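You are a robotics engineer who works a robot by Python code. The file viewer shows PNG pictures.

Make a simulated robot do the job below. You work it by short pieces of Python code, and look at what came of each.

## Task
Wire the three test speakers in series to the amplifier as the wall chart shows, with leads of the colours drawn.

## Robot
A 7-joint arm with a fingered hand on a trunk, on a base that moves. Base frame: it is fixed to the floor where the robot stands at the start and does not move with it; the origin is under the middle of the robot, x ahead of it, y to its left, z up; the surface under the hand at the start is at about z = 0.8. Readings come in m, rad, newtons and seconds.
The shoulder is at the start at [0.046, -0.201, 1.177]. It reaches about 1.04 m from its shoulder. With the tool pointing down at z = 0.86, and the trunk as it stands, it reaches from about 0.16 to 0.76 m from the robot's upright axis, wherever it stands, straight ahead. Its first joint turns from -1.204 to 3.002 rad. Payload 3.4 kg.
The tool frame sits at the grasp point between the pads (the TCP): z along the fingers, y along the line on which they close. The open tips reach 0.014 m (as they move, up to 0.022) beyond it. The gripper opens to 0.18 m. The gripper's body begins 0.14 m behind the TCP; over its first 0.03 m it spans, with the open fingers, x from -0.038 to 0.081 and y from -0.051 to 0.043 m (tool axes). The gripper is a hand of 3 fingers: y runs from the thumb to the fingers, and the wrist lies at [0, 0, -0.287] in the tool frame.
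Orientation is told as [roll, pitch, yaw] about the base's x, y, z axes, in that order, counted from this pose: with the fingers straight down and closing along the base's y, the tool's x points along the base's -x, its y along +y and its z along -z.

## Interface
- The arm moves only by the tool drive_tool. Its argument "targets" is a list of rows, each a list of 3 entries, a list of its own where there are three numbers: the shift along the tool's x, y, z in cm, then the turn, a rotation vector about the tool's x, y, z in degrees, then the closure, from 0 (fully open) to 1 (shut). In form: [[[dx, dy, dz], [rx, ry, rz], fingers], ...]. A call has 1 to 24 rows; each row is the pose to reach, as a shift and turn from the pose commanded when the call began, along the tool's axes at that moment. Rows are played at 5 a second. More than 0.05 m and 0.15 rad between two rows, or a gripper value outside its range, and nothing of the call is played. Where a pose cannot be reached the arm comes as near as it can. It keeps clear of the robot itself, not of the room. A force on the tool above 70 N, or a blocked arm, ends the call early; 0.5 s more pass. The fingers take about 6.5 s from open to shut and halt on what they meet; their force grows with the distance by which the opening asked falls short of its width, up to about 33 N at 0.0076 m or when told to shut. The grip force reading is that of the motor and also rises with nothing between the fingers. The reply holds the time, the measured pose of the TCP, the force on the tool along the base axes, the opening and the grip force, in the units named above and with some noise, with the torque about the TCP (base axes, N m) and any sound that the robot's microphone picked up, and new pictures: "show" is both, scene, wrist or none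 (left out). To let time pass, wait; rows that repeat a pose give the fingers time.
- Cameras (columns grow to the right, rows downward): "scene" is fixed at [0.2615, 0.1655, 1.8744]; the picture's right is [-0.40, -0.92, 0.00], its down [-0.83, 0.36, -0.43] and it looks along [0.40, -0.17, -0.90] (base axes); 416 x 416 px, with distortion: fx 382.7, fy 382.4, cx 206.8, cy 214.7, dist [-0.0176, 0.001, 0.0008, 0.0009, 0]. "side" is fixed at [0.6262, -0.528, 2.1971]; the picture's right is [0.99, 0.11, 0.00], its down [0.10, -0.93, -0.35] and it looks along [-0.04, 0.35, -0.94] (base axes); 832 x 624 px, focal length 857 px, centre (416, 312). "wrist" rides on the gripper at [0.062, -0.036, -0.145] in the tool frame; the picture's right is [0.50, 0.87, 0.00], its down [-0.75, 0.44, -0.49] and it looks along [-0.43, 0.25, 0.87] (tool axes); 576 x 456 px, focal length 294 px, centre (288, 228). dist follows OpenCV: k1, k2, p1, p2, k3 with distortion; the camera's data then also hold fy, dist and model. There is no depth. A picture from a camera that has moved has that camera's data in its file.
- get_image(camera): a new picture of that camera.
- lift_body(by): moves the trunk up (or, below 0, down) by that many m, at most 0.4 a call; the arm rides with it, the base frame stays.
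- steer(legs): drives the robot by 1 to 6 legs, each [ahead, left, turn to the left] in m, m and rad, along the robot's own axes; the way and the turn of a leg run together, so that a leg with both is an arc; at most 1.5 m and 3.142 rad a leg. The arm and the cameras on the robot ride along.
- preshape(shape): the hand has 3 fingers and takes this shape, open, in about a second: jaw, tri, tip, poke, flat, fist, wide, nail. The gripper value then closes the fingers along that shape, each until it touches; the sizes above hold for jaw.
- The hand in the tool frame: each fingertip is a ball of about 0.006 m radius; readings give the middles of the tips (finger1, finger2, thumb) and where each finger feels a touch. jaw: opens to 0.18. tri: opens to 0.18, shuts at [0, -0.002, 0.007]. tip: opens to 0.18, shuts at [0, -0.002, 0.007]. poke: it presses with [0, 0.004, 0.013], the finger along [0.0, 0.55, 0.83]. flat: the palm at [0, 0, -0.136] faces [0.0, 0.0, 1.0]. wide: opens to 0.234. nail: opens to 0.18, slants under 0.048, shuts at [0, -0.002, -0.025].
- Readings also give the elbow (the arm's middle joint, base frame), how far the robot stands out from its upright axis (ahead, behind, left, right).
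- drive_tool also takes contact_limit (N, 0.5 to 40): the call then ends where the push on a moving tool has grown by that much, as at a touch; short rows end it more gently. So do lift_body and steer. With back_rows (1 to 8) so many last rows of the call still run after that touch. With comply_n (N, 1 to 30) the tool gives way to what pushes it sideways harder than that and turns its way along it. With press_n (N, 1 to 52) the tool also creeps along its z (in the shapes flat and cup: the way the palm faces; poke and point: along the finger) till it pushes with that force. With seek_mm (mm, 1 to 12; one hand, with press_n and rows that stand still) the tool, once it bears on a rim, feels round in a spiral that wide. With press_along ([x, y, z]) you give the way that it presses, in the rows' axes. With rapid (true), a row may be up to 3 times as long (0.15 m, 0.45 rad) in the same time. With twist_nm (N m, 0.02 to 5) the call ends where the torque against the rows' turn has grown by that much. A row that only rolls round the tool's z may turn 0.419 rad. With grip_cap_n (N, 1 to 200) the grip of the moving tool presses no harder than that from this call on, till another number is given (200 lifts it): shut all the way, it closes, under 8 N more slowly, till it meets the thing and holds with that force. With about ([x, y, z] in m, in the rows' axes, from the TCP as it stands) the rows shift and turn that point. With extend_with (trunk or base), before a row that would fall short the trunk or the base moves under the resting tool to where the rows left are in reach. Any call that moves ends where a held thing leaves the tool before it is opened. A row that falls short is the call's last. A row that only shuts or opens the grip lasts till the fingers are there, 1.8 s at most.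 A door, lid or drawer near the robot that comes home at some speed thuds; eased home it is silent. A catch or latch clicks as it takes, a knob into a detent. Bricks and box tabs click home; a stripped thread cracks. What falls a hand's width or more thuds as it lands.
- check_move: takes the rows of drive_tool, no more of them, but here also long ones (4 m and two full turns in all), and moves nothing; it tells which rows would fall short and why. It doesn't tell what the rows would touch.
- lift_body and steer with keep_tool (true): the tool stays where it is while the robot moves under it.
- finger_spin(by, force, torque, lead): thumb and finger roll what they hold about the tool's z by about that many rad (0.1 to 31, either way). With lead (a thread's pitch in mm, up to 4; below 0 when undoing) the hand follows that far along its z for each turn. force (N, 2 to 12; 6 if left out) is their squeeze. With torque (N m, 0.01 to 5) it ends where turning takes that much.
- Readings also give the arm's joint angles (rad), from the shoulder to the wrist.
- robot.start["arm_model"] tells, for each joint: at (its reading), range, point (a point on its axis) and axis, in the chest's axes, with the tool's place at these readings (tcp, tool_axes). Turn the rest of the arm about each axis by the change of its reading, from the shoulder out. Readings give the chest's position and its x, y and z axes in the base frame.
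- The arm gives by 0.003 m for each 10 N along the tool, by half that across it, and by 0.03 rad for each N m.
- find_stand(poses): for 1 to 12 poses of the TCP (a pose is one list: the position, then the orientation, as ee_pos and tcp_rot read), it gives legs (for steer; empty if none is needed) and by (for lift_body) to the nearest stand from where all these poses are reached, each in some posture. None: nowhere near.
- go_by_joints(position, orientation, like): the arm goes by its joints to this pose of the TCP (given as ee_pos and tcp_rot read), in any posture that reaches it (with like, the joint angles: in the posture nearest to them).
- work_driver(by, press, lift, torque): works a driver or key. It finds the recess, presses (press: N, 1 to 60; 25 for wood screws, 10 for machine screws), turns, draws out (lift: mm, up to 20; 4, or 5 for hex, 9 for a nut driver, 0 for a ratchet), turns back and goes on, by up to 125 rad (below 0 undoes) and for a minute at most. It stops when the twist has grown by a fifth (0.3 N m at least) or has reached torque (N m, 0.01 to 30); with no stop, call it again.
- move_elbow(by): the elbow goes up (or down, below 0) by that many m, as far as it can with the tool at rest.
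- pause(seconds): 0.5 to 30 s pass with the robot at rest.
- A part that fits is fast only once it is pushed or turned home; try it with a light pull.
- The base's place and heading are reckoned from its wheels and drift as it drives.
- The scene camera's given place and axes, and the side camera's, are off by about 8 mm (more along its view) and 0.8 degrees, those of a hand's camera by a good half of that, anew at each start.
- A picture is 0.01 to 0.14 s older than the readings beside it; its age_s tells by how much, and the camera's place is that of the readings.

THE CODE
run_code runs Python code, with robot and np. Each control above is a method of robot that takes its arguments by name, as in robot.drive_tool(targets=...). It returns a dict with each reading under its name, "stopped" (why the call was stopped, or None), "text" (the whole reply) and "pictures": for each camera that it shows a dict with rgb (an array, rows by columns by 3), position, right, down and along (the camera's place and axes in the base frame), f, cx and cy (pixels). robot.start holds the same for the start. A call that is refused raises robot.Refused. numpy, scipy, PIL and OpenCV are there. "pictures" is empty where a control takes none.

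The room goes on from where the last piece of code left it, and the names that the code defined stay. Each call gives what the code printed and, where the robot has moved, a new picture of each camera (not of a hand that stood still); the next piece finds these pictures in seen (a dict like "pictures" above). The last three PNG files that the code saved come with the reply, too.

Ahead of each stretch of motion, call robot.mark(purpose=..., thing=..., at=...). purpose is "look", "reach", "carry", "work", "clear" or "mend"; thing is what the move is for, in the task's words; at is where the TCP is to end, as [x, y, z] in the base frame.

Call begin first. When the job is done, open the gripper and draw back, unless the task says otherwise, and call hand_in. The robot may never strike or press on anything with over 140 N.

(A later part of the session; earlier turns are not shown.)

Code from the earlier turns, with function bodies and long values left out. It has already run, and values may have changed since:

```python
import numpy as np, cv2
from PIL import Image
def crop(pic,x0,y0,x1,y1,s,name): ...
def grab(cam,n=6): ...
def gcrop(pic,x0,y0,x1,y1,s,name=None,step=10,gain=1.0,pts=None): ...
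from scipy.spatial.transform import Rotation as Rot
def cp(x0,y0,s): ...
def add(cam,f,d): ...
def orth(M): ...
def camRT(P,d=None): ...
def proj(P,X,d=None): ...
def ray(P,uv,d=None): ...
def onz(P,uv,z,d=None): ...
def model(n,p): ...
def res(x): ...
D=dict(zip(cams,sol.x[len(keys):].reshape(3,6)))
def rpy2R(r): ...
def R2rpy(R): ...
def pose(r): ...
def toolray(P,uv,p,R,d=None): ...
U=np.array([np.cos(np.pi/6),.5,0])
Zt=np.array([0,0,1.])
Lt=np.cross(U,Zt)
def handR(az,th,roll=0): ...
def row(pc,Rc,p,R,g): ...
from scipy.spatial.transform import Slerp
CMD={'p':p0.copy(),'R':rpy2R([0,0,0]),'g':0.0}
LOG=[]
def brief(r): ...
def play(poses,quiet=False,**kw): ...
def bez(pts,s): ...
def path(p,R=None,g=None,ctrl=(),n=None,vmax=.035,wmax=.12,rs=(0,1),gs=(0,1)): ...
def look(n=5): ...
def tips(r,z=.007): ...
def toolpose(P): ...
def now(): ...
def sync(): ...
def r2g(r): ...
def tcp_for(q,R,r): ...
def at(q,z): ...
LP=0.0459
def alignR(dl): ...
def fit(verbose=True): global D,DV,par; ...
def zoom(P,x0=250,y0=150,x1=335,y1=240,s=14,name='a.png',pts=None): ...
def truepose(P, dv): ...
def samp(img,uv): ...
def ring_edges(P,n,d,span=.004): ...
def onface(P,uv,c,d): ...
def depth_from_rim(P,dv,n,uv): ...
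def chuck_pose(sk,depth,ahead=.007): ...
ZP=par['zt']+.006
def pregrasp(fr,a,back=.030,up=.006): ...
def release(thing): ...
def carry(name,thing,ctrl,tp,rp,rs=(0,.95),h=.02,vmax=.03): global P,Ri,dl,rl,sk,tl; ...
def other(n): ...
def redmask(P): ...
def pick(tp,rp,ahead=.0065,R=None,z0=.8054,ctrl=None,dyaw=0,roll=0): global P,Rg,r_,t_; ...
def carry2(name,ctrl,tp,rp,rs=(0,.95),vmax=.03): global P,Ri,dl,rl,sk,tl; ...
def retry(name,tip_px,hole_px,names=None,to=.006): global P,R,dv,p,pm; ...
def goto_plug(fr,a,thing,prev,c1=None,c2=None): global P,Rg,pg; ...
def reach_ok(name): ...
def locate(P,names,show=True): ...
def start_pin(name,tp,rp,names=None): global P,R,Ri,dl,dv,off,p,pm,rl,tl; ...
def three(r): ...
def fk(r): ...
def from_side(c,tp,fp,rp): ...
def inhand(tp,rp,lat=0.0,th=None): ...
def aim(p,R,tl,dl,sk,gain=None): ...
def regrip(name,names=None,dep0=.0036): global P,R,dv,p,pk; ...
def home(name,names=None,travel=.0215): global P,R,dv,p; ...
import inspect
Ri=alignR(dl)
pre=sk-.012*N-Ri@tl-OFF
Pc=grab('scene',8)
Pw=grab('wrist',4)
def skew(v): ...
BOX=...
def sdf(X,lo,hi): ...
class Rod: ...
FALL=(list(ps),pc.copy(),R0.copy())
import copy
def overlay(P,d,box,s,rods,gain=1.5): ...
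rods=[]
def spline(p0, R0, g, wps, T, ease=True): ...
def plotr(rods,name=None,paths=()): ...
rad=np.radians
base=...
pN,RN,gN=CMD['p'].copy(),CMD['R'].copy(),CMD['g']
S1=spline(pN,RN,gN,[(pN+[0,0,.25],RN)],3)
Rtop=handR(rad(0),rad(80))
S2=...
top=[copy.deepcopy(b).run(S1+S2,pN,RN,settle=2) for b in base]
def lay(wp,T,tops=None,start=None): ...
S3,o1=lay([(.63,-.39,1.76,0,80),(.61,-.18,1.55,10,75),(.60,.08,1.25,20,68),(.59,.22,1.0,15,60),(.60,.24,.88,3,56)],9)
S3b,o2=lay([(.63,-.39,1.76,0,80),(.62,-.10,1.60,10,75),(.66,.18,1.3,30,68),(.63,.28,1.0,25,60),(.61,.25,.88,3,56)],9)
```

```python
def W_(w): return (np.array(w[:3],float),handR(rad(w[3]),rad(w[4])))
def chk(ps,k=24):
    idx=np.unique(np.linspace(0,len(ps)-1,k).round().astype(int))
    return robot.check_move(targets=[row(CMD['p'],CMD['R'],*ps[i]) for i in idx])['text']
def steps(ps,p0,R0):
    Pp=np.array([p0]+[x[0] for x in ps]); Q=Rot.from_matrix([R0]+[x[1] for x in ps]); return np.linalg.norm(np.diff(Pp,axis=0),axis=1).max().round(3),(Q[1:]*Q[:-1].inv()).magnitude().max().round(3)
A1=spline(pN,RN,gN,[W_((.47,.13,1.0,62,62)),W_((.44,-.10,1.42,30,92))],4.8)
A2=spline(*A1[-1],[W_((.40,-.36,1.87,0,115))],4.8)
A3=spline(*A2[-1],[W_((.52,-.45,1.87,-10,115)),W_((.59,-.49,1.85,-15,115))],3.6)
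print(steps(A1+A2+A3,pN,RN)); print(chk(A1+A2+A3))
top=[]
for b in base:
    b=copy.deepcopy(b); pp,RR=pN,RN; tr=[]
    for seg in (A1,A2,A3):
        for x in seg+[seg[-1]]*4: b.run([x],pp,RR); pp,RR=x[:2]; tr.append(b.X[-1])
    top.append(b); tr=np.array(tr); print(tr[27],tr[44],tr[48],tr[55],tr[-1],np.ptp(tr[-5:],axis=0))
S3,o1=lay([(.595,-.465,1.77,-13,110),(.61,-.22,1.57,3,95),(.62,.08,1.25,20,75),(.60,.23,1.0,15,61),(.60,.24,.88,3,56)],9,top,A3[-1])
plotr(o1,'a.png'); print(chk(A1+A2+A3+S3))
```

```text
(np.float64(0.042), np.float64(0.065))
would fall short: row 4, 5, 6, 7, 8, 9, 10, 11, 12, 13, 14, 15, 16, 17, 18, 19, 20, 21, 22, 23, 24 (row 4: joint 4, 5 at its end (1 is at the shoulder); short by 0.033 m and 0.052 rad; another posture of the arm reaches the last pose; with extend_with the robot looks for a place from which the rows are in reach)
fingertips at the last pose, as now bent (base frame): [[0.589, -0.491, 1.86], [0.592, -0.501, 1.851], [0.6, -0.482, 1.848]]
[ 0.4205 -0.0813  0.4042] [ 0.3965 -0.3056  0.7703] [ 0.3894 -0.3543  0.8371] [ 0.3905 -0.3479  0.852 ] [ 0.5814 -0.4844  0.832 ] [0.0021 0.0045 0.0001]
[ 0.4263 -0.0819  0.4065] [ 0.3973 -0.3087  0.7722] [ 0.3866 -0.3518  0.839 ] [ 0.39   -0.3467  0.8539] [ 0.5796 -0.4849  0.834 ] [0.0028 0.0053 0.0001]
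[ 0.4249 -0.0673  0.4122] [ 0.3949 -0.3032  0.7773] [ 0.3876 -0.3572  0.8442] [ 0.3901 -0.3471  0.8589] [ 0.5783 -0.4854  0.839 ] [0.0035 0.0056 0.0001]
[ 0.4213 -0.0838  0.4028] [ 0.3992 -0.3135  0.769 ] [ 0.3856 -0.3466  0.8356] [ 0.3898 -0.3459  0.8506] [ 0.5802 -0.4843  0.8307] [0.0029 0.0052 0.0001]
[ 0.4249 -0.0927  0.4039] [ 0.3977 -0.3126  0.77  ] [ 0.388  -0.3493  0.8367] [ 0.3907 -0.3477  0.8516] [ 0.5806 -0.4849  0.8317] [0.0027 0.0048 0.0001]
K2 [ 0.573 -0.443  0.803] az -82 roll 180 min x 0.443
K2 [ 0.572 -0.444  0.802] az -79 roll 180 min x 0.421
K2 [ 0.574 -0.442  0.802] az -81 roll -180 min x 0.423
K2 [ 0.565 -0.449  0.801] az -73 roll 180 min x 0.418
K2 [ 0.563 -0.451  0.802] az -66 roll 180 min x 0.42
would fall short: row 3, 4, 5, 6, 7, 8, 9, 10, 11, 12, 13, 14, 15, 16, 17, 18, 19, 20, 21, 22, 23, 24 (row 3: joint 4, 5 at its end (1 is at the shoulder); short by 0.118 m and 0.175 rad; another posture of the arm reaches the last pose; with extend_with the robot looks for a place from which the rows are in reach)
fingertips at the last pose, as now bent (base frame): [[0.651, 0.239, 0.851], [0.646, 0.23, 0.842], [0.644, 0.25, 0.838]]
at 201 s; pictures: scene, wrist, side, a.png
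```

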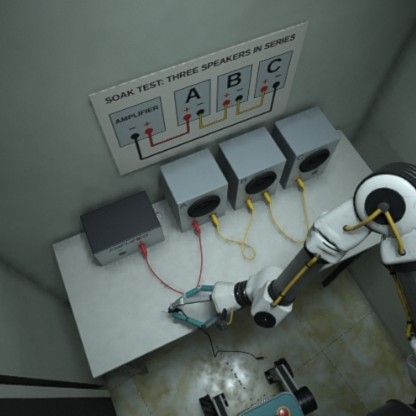

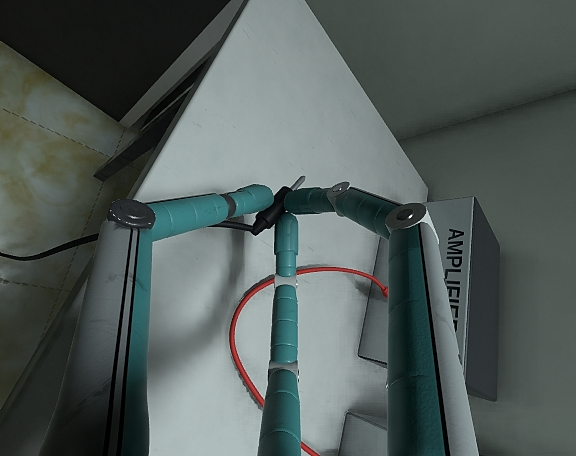

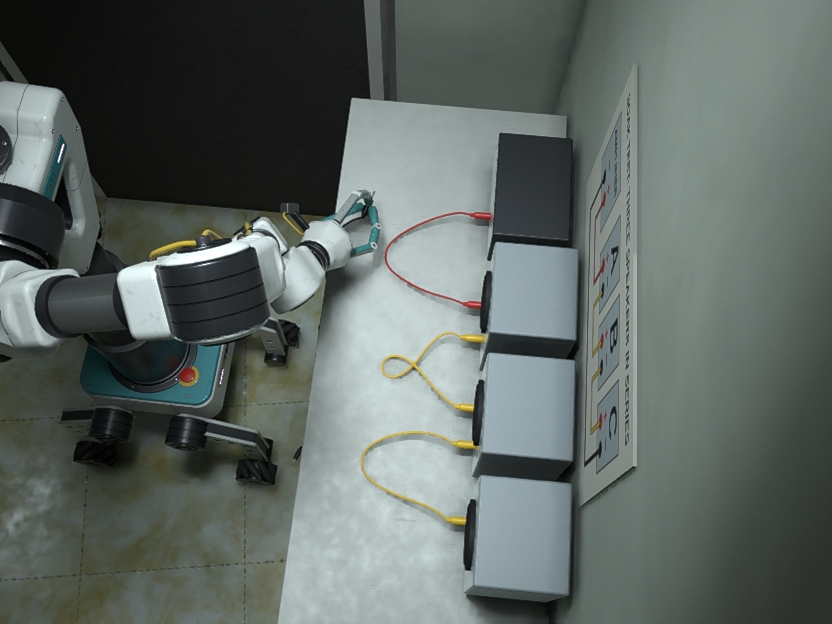

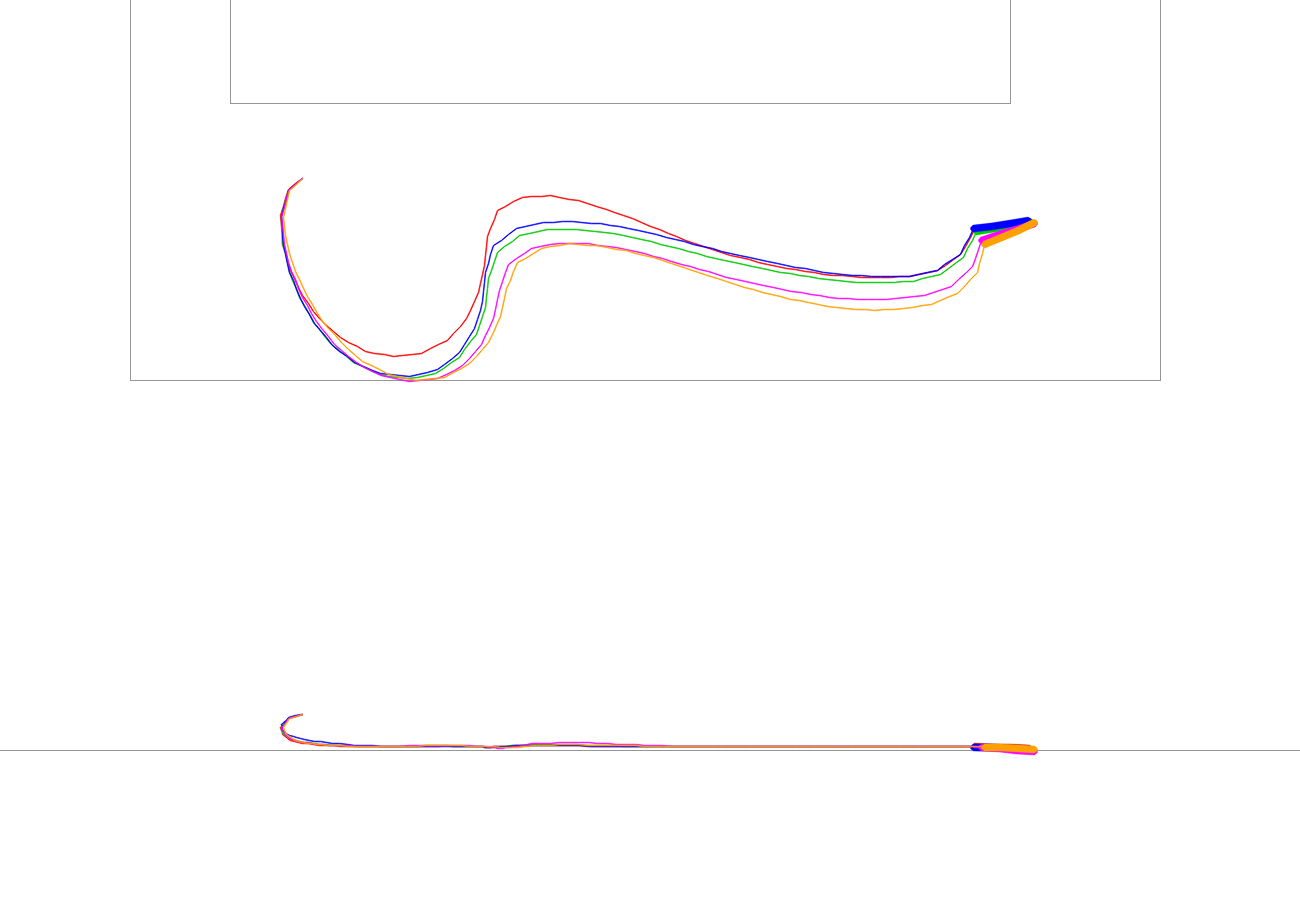

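```python
AMd=robot.start['arm_model']; JP=np.array(AMd['point']); JA=np.array(AMd['axis']); J0=np.array(AMd['at']); JR=np.array(AMd['range'])
print([k for k in LAST.keys()])
Cp=np.array([0.03,-0.0028,1.1776]); CR=np.array([[0.996,0.0002,-0.0898],[0,1,.002],[0.0898,-.002,.996]]).T
def fk(q):
    R=CR.copy(); t=Cp.copy(); ps=[];ax=[]; Rq=Rot.from_rotvec(JA*(q-J0)[:,None]).as_matrix()
    for i in range(7):
        ps.append(R@JP[i]+t); ax.append(R@JA[i]); t=t+R@(JP[i]-Rq[i]@JP[i]); R=R@Rq[i]
    return R@np.array(AMd['tcp'])+t,R@np.array(AMd['tool_axes']).T,np.array(ps),np.array(ax)
qN=np.array([2.232,0.075,-2.492,2.271,2.738,0.6,0.387]); print(fk(qN)[0],fk(qN)[2])
def track(ps,q,gain=.02):
    out=[]; q=q.copy()
    for p,R,_ in ps:
        for it in range(6):
            p1,R1,jp,ja=fk(q); J=np.r_[np.cross(ja,p1-jp).T,.3*ja.T]; e=np.r_[p-p1,.3*Rot.from_matrix(R@R1.T).as_rotvec()]
            Ji=J.T@np.linalg.inv(J@J.T+1e-5*np.eye(6)); g=1/(q-JR[:,0]+.1)**2-1/(JR[:,1]-q+.1)**2
            dn=(np.eye(7)-Ji@J)@g*gain*(it<4); dn*=min(1,.04/(np.abs(dn).max()+1e-9))
            q=np.clip(q+Ji@e+dn,JR[:,0],JR[:,1])
        out.append(np.r_[q,np.linalg.norm(e),jp[3]])
    return np.array(out)
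np.set_printoptions(precision=3,suppress=True,linewidth=160)
cands={'a':([(.47,.13,1.0,70,62),(.46,-.05,1.42,70,92)],[(.42,-.28,1.87,35,115)],[(.52,-.42,1.87,10,115),(.59,-.49,1.85,-10,115)]),
 'b':([(.47,.08,1.0,72,58),(.46,-.12,1.42,65,80)],[(.42,-.30,1.87,30,110)],[(.52,-.42,1.87,10,113),(.59,-.49,1.85,-10,115)]),
 'c':([(.47,.02,.98,68,60),(.46,-.28,1.35,50,80)],[(.42,-.40,1.87,20,115)],[(.52,-.46,1.87,0,115),(.59,-.49,1.85,-15,115)])}
for k,(w1,w2,w3) in cands.items():
    A1=spline(pN,RN,gN,[W_(w) for w in w1],4.8); A2=spline(*A1[-1],[W_(w) for w in w2],4.8); A3=spline(*A2[-1],[W_(w) for w in w3],3.6)
    print(k,chk(A1+A2+A3).split('\n')[0]); print(track(A1+A2+A3,qN)[5::6])
```

```text
['stopped', 'text', 'clock', 'ee_pos', 'tcp_rot', 'contact_force', 'torque', 'gripper_width', 'gripper_force', 'shape', 'fingertips', 'touch', 'joint angles', 'elbow', "joints allow a turn about the tool's z of", 'trunk travel left (down, up)', 'robot x, y, heading', 'stands out', 'chest position', 'chest axes', 'heard', 'pictures']
[0.4718 0.1631 0.8673] [[ 0.0457 -0.1246  1.1767]
 [ 0.0458 -0.1995  1.1768]
 [ 0.1424 -0.2081  1.2395]
 [ 0.383  -0.2087  1.3648]
 [ 0.3929 -0.1403  1.2691]
 [ 0.3912 -0.0574  1.0327]
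 [ 0.4067 -0.0152  1.001 ]]
a every row is in reach
[[ 2.356  0.256 -2.443  2.369  2.715  0.516  0.39   0.     0.351 -0.277  1.401]
 [ 2.671  0.799 -2.32   2.489  2.697  0.156  0.446  0.     0.215 -0.458  1.408]
 [ 2.449  1.288 -1.714  2.4    2.346 -0.304  0.891  0.     0.146 -0.56   1.272]
 [ 1.96   1.321 -1.07   2.297  2.334 -0.47   0.945  0.     0.158 -0.565  1.229]
 [ 1.834  1.308 -0.81   2.269  2.144 -0.542  1.173  0.     0.162 -0.565  1.221]
 [ 1.979  1.174 -0.624  2.052  1.805 -0.793  1.503  0.     0.195 -0.547  1.255]
 [ 2.259  0.909 -0.58   1.673  1.493 -1.089  1.535  0.     0.237 -0.492  1.341]
 [ 2.362  0.779 -0.541  1.482  1.352 -1.184  1.472  0.     0.245 -0.458  1.383]
 [ 2.351  0.776 -0.542  1.425  1.231 -1.21   1.396  0.     0.248 -0.457  1.382]
 [ 2.311  0.744 -0.641  1.264  0.851 -1.12   1.289  0.     0.265 -0.446  1.378]
 [ 2.231  0.699 -0.64   1.217  0.587 -1.067  1.306  0.     0.29  -0.432  1.365]]
b every row is in reach
[[ 2.358  0.342 -2.462  2.372  2.708  0.41   0.331  0.     0.344 -0.309  1.396]
 [ 2.831  0.956 -2.475  2.481  2.594 -0.121  0.495  0.     0.161 -0.502  1.387]
 [ 2.385  1.398 -1.51   2.297  2.368 -0.711  0.919  0.     0.117 -0.573  1.244]
 [ 2.001  1.358 -0.957  2.163  2.341 -0.86   1.011  0.     0.14  -0.57   1.231]
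 [ 1.85   1.304 -0.661  2.121  2.195 -0.936  1.175  0.     0.159 -0.565  1.225]
 [ 2.041  1.111 -0.531  1.913  1.841 -1.134  1.438  0.     0.207 -0.537  1.272]
 [ 2.352  0.866 -0.581  1.565  1.48  -1.287  1.469  0.     0.23  -0.481  1.366]
 [ 2.452  0.745 -0.564  1.387  1.32  -1.329  1.419  0.     0.233 -0.447  1.406]
 [ 2.417  0.745 -0.565  1.349  1.202 -1.307  1.352  0.     0.24  -0.448  1.4  ]
 [ 2.322  0.729 -0.64   1.241  0.84  -1.141  1.274  0.     0.266 -0.441  1.383]
 [ 2.229  0.695 -0.633  1.216  0.584 -1.069  1.303  0.     0.29  -0.431  1.365]]
c would fall short: row 5, 6, 7, 8, 9, 10, 11, 12, 13, 14, 15, 16, 17, 18, 19, 20, 21, 22 (row 5: joint 3, 4, 5 at its end (1 is at the shoulder); short by 0.117 m and 0.122 rad; another posture of the arm reaches the last pose; with extend_with the robot looks for a place from which the rows are in reach)
[[ 2.302  0.434 -2.482  2.393  2.734  0.427  0.213  0.     0.347 -0.343  1.371]
 [ 2.967  1.148 -2.566  2.513  2.629 -0.133  0.284  0.129  0.117 -0.543  1.339]
 [ 2.369  1.774 -1.55   2.357  2.298 -0.849  0.814  0.     0.01  -0.583  1.148]
 [ 2.068  1.752 -1.129  2.199  2.406 -0.906  0.807  0.     0.003 -0.583  1.174]
 [ 1.953  1.718 -0.898  2.146  2.353 -0.893  0.92   0.     0.009 -0.584  1.187]
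 [ 1.934  1.416 -0.513  1.947  1.897 -1.056  1.314  0.     0.11  -0.577  1.225]
 [ 2.293  0.987 -0.531  1.583  1.387 -1.278  1.388  0.     0.211 -0.511  1.334]
 [ 2.415  0.831 -0.53   1.386  1.209 -1.295  1.327  0.     0.224 -0.473  1.384]
 [ 2.38   0.802 -0.546  1.359  1.065 -1.268  1.296  0.     0.237 -0.464  1.383]
 [ 2.292  0.718 -0.644  1.258  0.673 -1.137  1.306  0.     0.274 -0.438  1.377]
 [ 2.213  0.664 -0.633  1.225  0.457 -1.096  1.336  0.     0.299 -0.422  1.365]]
at 201 s; pictures: scene, wrist, side
```

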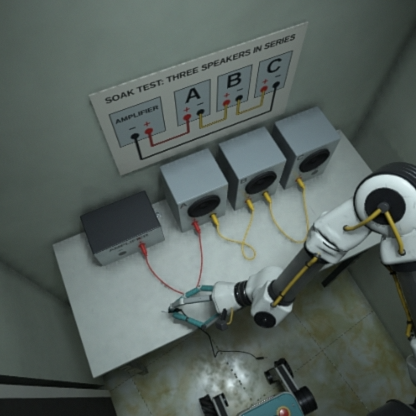

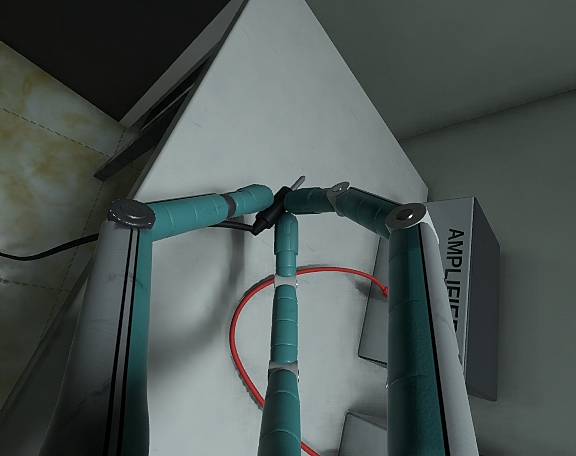

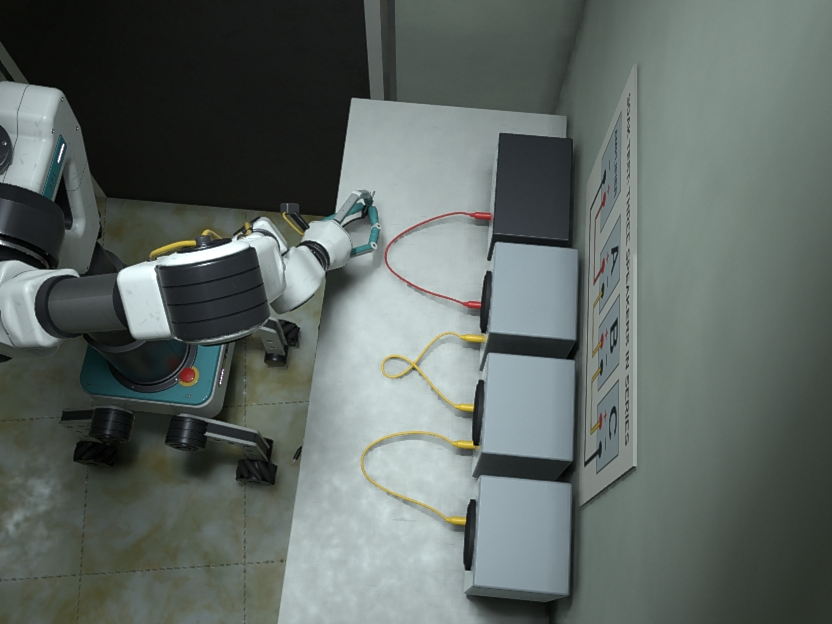

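```python
A1=spline(pN,RN,gN,[W_(w) for w in [(.478,.14,1.0,74,62),(.46,-.04,1.44,70,93)]],4.8)
A2=spline(*A1[-1],[W_((.415,-.28,1.87,35,115))],4.4)
A3=spline(*A2[-1],[W_((.52,-.41,1.87,12,115)),W_((.585,-.48,1.85,0,115))],3.6)
top=[]
for b in base:
    b=copy.deepcopy(b); pp,RR=pN,RN; tr=[]; ed=[]
    for seg in (A1,A2,A3):
        for x in seg+[seg[-1]]*4:
            b.run([x],pp,RR); pp,RR=x[:2]; tr.append(b.X[-1]); u=(b.X[:,2]>.74)&(b.X[:,2]<.81); ed.append(b.X[u,0].max() if u.any() else 0)
    top.append(b); tr=np.array(tr); print(tr[27],tr[53],tr[-1],np.ptp(tr[-5:],axis=0))
print(np.array(ed)[::2])
S3,o1=lay([(.585,-.46,1.77,0,110),(.61,-.24,1.56,8,96),(.635,.06,1.27,25,77),(.61,.23,1.0,20,61),(.60,.24,.88,3,56)],9,top,A3[-1])
plotr(o1,'a.png'); 
B1=spline(*S3[-1],[W_((.60,.2,.89,0,55)),W_((.58,-.2,.89,-20,55)),W_((.565,-.44,.815,-75,55))],6)
al=A1+A2+A3+S3+B1
print(chk(al).split('\n')[0]); print(track(al,qN)[5::6]); print(steps(al,pN,RN))
```

```text
[ 0.424 -0.057  0.425] [ 0.408 -0.279  0.852] [ 0.574 -0.475  0.832] [0.004 0.001 0.   ]
[ 0.428 -0.057  0.427] [ 0.407 -0.28   0.854] [ 0.572 -0.475  0.834] [0.004 0.001 0.   ]
[ 0.428 -0.06   0.432] [ 0.406 -0.281  0.859] [ 0.571 -0.476  0.839] [0.004 0.001 0.   ]
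[ 0.427 -0.051  0.423] [ 0.408 -0.28   0.851] [ 0.573 -0.475  0.831] [0.005 0.    0.   ]
[ 0.427 -0.055  0.424] [ 0.408 -0.28   0.852] [ 0.573 -0.475  0.832] [0.004 0.    0.   ]
[0.426 0.425 0.422 0.421 0.42  0.42  0.419 0.415 0.421 0.419 0.417 0.419 0.418 0.418 0.418 0.417 0.418 0.417 0.418 0.416 0.417 0.416 0.413 0.    0.    0.
 0.    0.    0.    0.    0.    0.    0.    0.    0.    0.    0.    0.   ]
K2 [ 0.557 -0.45   0.803] az -85 roll 180 min x 0.451
K2 [ 0.556 -0.447  0.802] az -78 roll 180 min x 0.427
K2 [ 0.56  -0.444  0.802] az -78 roll -180 min x 0.427
K2 [ 0.551 -0.453  0.801] az -69 roll 180 min x 0.425
K2 [ 0.548 -0.458  0.802] az -58 roll 180 min x 0.428
every row is in reach
[[ 2.33   0.297 -2.417  2.332  2.674  0.435  0.377  0.     0.353 -0.292  1.391]
 [ 2.596  0.797 -2.247  2.435  2.587  0.106  0.525  0.     0.231 -0.457  1.397]
 [ 2.39   1.24  -1.639  2.369  2.303 -0.293  0.942  0.     0.163 -0.553  1.28 ]
 [ 1.977  1.279 -1.062  2.287  2.26  -0.456  1.034  0.     0.171 -0.56   1.235]
 [ 1.881  1.269 -0.819  2.249  2.064 -0.546  1.266  0.     0.174 -0.56   1.229]
 [ 2.065  1.113 -0.634  1.977  1.726 -0.856  1.553  0.     0.207 -0.536  1.275]
 [ 2.326  0.859 -0.585  1.588  1.439 -1.129  1.519  0.     0.237 -0.479  1.362]
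 [ 2.362  0.777 -0.531  1.482  1.337 -1.199  1.469  0.     0.246 -0.457  1.383]
 [ 2.344  0.771 -0.566  1.379  1.153 -1.193  1.351  0.     0.251 -0.455  1.381]
 [ 2.281  0.74  -0.611  1.22   0.879 -1.08   1.234  0.     0.271 -0.445  1.372]
 [ 2.223  0.733 -0.57   1.229  0.801 -1.076  1.224  0.     0.282 -0.444  1.36 ]
 [ 1.963  0.879 -0.498  1.634  0.815 -1.224  1.43   0.     0.283 -0.486  1.282]
 [ 1.761  0.889 -0.601  2.068  0.759 -1.377  1.809  0.     0.298 -0.487  1.23 ]
 [ 1.66   0.771 -0.822  2.286  0.66  -1.45   2.059  0.     0.338 -0.451  1.2  ]
 [ 1.52   0.543 -1.058  2.301  0.487 -1.458  2.173  0.     0.389 -0.374  1.146]
 [ 1.342  0.196 -1.322  2.122  0.224 -1.6    2.295  0.     0.413 -0.244  1.066]
 [ 0.995 -0.071 -1.445  1.771 -0.085 -1.689  2.385  0.     0.349 -0.141  0.945]
 [ 0.867 -0.18  -1.367  1.468 -0.204 -1.59   2.394  0.     0.313 -0.1    0.916]
 [ 0.823 -0.153 -1.326  1.643 -0.253 -1.725  2.324  0.     0.304 -0.11   0.904]
 [ 0.49  -0.071 -1.02   1.938 -0.571 -1.75   1.997  0.     0.211 -0.146  0.832]
 [ 0.248  0.064 -0.585  2.234 -0.58  -1.65   1.721  0.     0.134 -0.207  0.801]
 [ 0.274 -0.009 -0.233  1.979 -0.832 -1.649  1.938  0.     0.148 -0.189  0.805]
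 [ 0.373 -0.031 -0.046  1.702 -0.945 -1.638  2.151  0.     0.185 -0.187  0.817]]
(np.float64(0.041), np.float64(0.131))
at 201 s; pictures: scene, wrist, side, a.png
```

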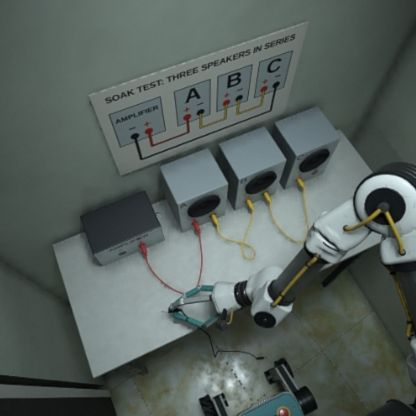

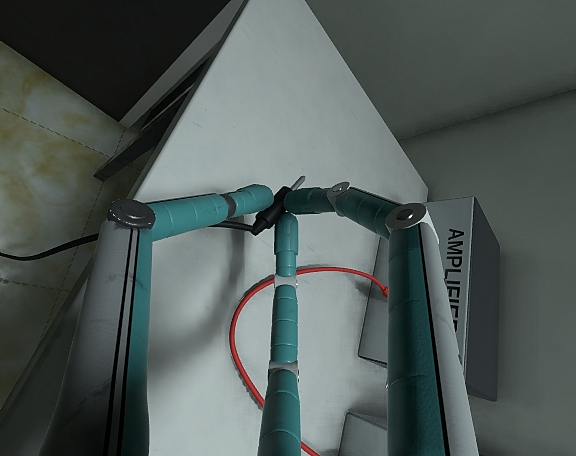

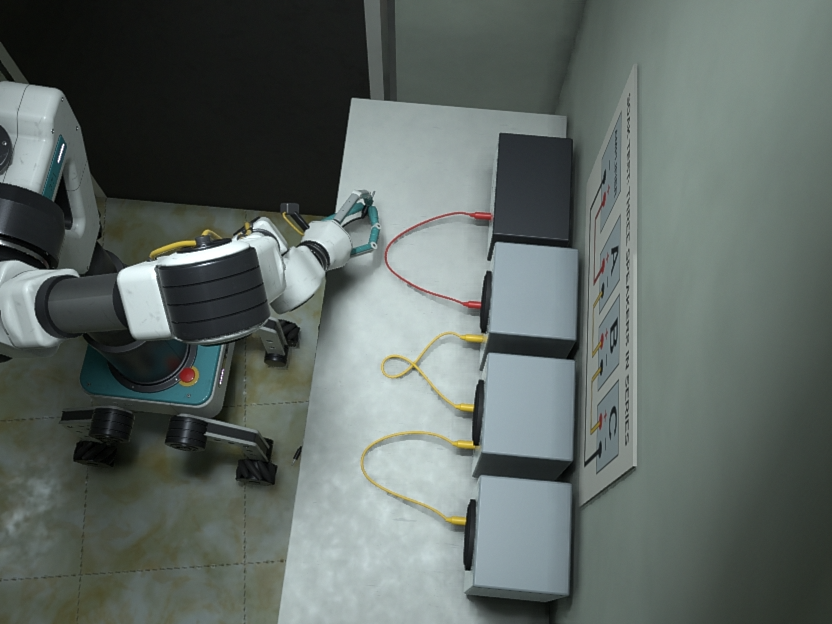

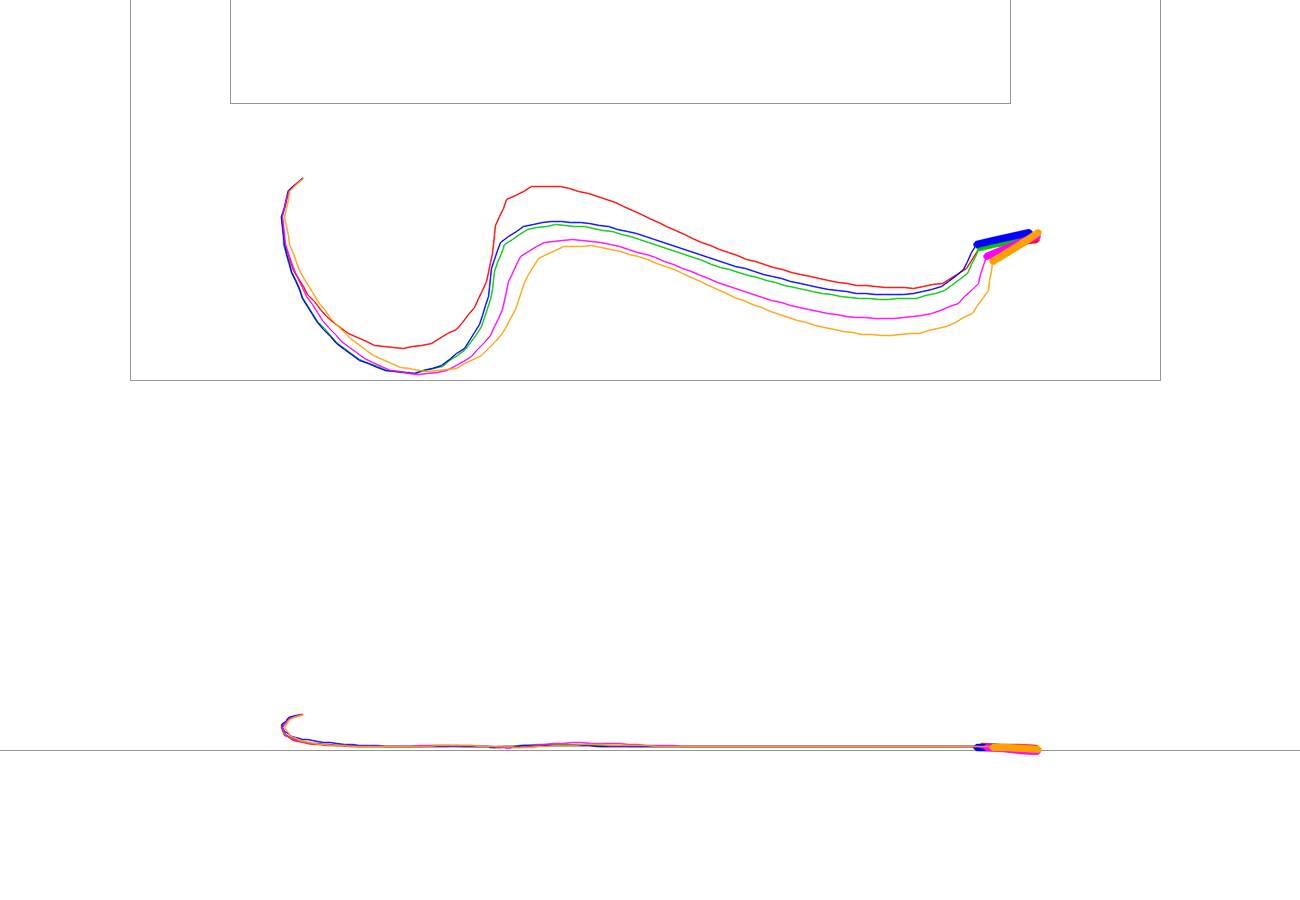

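```python
A1=spline(pN,RN,gN,[W_(w) for w in [(.475,.14,1.0,74,62),(.44,-.04,1.44,73,93)]],4.8)
A2=spline(*A1[-1],[W_((.385,-.28,1.87,35,115))],4.4)
A3=spline(*A2[-1],[W_((.51,-.41,1.87,12,115)),W_((.585,-.48,1.85,0,115))],3.6)
t1,t2=chk(A1),chk(A1+A2+A3); print(t1.split('\n')[0],t2.split('\n')[0],track(A1,qN).max(0))
if t1.startswith('every') and t2.startswith('every'):
    robot.mark(purpose='mend',thing='black lead: lift its fallen end back onto the bench',at=A3[-1][0].tolist())
    r=play(A1); print(r['elbow'])
    P=look(); a=gcrop(Pw,240,165,320,245,8,step=5); b=gcrop(P,240,165,320,245,8,step=5)
    Image.fromarray(np.hstack([a,b])).save('a.png')
```

```text
every row is in reach every row is in reach [ 2.614  1.292 -0.916  2.44   2.745  0.555  0.973  0.     0.386 -0.229  1.408]
stop: stopped in row 9: the held thing left the tool; the commanded pose is now the measured one | ee [0.474 0.133 1.028] err mm [  34.   173.1 -411.8] rot err [ 0.613  0.622 -0.61 ] F [-0.3, 0.2, -0.1] w 0.0089 gf 0.1
    torque: [0.02, 0.0, -0.02]
    fingertips: [[0.0064, 0.0044, 0.0064], [-0.0057, 0.0035, 0.0057], [0.0001, -0.0103, 0.0051]]
    joint angles: [2.473, 0.45, -2.386, 2.407, 2.559, 0.342, 0.508]
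    joints allow a turn about the tool's z of: [2.793, -3.84]
    heard: thud
    stopped in row 9: the held thing left the tool; the commanded pose is now the measured one
[0.3083, -0.3481, 1.4189]
at 203 s; pictures: scene, wrist, side, a.png
```

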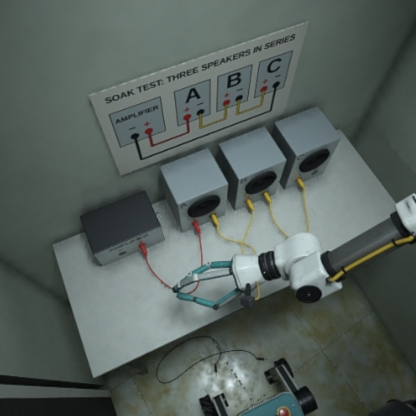

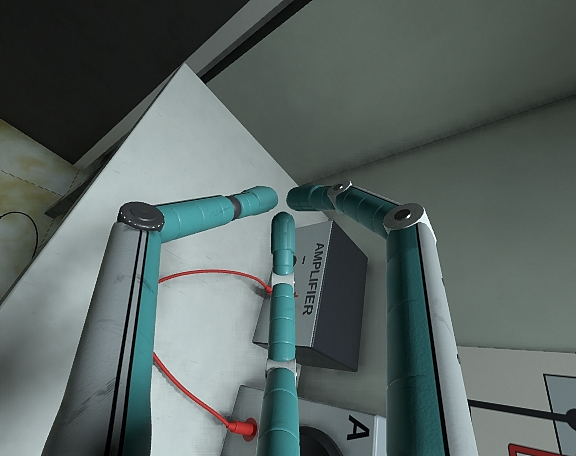

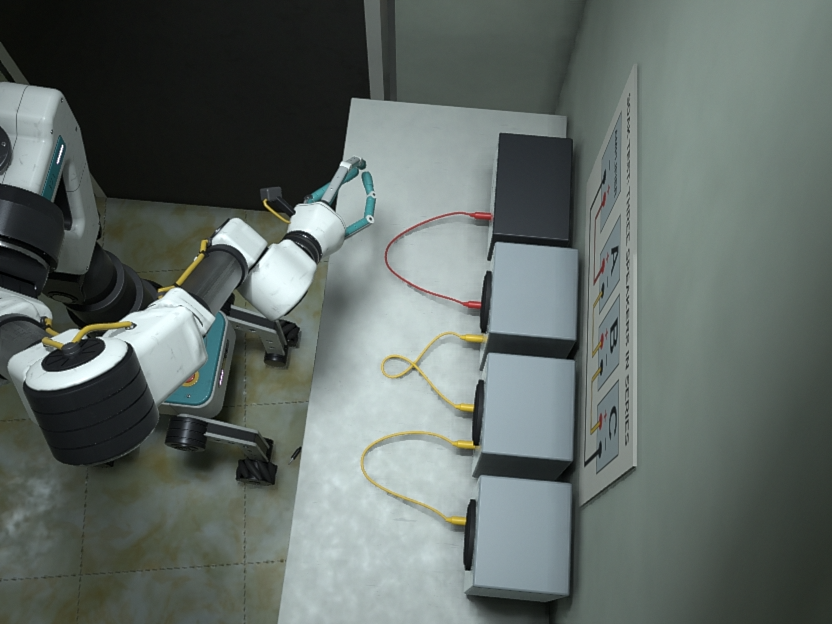

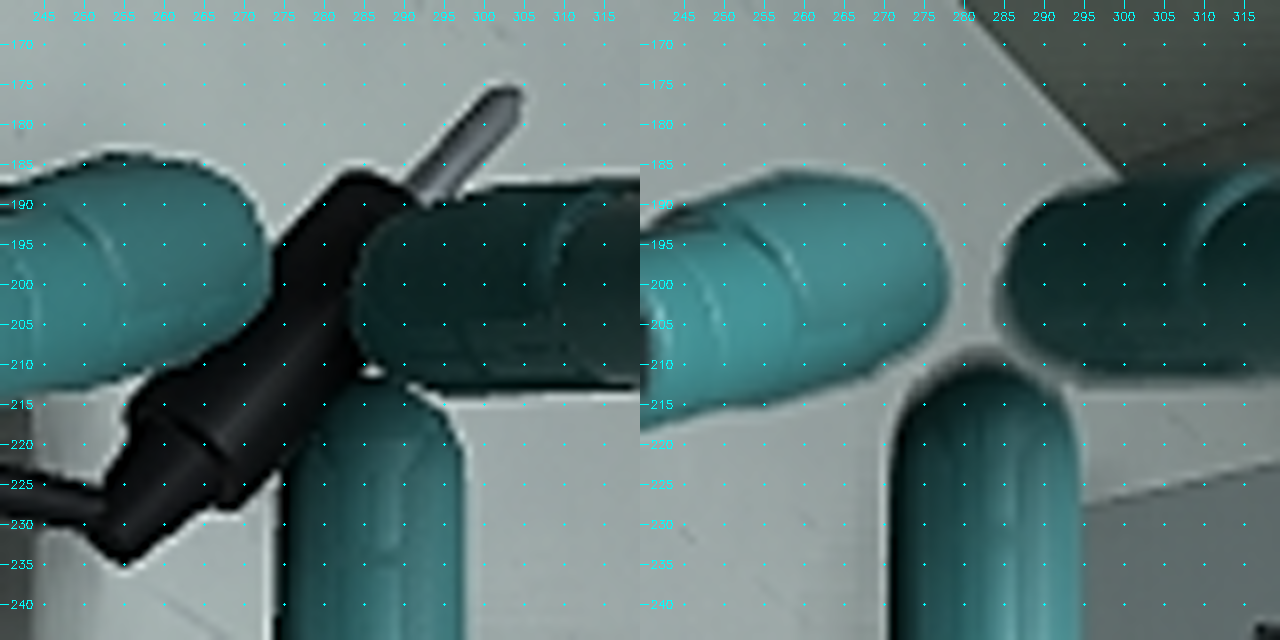

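```python
CMD['p'],CMD['R']=pose(LAST)
Ps=grab('side',10); gcrop(Ps,220,400,330,500,9,'a.png',step=10,gain=1.7)
Pc=grab('scene',10); gcrop(Pc,140,315,320,416,7,'b.png',step=10,gain=2.0)
for i,(c,r) in enumerate(LOG[:32]):
    print(i,r['clock'],np.array(r['ee_pos']).round(4).tolist(),'tilt %.0f'%np.degrees(np.arccos(-c['R'][2,2])),'g %.3f'%c['g'],r['gripper_width'],r['gripper_force'],r['contact_force'],r['fingertips'],r.get('touch'),r['stopped'])
print(LP,ZP,U,Lt,Zt); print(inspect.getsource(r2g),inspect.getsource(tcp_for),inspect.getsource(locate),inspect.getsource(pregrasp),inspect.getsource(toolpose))
```

```text
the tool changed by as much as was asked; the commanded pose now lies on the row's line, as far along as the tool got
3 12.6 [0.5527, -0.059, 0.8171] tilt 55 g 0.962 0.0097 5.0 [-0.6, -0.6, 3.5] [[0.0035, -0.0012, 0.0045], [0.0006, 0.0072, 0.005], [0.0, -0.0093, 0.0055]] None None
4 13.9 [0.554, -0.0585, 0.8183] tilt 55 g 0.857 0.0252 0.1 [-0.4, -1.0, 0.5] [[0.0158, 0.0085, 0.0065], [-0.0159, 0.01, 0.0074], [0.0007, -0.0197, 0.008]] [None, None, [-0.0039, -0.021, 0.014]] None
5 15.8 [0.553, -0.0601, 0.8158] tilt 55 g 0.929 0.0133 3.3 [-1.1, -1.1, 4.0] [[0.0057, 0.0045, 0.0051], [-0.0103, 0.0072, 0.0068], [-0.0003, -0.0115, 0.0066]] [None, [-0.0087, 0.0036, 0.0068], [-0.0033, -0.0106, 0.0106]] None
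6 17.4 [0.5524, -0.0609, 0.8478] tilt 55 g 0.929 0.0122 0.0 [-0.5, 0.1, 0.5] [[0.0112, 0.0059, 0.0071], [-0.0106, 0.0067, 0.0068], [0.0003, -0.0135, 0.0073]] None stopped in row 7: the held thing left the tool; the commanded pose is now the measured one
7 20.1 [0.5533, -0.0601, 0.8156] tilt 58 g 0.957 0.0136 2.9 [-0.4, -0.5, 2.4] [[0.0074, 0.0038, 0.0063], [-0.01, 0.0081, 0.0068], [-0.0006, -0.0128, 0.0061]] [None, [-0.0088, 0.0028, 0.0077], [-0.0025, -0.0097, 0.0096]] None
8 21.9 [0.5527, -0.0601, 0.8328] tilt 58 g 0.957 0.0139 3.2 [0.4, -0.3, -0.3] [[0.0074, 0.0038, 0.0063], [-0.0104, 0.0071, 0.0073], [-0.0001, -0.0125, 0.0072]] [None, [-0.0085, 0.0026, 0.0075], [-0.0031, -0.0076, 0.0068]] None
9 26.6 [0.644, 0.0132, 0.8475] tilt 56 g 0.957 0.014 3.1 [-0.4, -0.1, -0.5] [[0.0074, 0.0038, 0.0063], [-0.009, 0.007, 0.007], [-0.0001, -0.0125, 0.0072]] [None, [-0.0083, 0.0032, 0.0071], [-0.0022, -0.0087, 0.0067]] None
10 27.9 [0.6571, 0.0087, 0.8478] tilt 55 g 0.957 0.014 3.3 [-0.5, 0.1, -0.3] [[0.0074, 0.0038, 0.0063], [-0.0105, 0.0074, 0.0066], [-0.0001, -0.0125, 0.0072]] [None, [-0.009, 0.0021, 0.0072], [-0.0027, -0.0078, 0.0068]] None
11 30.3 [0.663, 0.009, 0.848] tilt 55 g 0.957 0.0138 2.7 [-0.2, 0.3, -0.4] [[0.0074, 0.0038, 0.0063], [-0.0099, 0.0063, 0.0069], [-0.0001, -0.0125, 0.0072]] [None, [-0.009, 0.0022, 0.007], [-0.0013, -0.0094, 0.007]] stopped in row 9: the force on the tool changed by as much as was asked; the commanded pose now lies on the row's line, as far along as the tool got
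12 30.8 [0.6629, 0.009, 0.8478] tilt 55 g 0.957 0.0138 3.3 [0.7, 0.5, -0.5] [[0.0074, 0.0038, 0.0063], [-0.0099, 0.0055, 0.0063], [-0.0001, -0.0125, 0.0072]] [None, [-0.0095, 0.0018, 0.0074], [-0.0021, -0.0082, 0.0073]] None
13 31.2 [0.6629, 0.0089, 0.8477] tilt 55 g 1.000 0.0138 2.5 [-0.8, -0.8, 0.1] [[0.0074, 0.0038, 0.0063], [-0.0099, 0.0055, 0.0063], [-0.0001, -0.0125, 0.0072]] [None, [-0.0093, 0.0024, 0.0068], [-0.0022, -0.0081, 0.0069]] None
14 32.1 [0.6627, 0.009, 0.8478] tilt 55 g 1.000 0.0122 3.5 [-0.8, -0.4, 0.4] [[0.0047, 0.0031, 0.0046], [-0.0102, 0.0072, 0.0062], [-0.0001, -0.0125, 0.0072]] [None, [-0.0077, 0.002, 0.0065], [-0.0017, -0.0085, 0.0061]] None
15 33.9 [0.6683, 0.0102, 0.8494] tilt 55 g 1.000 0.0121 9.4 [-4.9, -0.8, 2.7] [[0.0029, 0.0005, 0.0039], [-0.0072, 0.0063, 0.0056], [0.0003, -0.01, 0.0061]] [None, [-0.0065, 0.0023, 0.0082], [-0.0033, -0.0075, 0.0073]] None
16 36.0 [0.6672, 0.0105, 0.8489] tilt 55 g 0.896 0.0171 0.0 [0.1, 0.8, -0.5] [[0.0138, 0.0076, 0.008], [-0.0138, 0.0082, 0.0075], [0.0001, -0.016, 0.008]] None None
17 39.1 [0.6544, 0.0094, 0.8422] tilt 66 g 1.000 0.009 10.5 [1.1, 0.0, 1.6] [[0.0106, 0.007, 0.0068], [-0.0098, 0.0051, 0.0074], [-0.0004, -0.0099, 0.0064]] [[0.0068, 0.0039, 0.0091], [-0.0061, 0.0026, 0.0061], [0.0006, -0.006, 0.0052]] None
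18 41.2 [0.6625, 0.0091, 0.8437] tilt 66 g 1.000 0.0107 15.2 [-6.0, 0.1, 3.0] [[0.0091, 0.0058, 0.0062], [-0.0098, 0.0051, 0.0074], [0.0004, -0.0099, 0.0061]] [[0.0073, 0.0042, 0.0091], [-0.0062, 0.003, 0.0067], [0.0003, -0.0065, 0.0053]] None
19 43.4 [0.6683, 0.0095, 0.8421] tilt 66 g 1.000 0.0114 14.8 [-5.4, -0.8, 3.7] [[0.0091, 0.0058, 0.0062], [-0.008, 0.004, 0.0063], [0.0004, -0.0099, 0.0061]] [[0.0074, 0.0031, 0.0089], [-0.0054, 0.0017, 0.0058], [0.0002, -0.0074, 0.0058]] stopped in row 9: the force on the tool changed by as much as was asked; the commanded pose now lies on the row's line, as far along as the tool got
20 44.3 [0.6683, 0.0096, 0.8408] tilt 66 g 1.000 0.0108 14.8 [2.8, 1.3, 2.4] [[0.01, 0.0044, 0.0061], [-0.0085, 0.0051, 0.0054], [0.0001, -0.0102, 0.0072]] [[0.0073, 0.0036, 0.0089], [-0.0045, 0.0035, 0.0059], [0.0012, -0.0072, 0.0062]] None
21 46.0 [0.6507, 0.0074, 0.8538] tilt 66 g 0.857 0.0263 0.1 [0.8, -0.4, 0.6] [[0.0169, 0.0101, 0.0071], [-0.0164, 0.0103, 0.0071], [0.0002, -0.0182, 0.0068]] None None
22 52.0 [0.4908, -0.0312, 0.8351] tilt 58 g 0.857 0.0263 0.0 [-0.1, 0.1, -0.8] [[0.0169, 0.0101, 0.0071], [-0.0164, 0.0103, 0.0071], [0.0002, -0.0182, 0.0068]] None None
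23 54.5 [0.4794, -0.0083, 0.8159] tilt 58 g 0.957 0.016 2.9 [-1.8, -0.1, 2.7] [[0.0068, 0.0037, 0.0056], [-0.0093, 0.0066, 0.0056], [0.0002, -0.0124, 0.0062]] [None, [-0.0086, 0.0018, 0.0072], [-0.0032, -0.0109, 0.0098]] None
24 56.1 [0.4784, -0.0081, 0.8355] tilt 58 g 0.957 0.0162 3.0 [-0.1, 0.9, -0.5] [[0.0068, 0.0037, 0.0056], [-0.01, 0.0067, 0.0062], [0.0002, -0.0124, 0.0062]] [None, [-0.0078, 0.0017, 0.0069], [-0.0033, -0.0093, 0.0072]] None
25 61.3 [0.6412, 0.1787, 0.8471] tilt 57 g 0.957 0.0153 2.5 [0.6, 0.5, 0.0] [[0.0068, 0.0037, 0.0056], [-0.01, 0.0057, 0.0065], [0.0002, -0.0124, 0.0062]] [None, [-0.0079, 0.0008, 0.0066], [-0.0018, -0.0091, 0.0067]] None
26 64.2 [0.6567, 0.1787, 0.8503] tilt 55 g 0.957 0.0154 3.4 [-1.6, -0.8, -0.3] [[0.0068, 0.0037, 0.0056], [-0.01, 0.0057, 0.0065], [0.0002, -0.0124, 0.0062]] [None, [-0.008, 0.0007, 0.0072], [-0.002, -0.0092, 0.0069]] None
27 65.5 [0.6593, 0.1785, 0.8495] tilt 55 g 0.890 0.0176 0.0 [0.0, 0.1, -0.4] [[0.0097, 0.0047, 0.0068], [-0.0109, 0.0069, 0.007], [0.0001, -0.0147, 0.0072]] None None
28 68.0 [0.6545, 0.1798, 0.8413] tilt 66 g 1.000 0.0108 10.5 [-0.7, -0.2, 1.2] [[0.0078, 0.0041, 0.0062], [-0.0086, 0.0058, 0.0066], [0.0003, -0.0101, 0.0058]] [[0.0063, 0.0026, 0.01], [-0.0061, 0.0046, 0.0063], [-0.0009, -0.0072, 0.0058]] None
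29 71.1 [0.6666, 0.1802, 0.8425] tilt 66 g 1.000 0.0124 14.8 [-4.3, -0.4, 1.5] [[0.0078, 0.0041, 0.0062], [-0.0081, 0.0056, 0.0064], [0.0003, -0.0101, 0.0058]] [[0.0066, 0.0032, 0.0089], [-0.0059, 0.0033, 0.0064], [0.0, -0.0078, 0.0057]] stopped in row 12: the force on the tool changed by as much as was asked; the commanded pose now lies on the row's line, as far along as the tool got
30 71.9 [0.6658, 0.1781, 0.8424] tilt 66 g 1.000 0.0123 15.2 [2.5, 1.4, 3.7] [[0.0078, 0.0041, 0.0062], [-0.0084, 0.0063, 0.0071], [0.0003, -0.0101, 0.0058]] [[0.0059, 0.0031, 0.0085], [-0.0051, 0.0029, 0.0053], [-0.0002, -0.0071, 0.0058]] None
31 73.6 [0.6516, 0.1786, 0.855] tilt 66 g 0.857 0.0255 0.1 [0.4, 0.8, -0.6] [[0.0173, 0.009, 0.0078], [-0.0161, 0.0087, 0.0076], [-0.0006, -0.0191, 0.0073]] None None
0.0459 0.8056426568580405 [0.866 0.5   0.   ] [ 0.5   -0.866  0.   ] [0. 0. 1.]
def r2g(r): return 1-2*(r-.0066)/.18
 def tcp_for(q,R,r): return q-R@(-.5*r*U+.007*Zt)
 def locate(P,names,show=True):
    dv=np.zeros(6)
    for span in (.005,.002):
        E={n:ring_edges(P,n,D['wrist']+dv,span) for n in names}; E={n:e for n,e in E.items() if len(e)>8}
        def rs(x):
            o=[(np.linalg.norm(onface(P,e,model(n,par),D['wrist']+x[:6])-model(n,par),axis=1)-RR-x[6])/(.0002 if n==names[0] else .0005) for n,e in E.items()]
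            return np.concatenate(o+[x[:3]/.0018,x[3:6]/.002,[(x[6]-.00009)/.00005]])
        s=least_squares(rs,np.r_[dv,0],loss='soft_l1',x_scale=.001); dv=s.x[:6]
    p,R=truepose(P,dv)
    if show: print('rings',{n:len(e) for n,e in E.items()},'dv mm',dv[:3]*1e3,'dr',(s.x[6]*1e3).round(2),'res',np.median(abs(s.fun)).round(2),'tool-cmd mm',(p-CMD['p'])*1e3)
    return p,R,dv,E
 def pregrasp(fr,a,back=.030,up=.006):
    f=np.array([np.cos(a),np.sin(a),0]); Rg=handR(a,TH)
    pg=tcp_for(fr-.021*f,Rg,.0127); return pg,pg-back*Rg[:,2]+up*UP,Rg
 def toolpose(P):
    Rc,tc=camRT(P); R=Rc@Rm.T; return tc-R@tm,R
at 203 s; pictures: a.png, b.png
```

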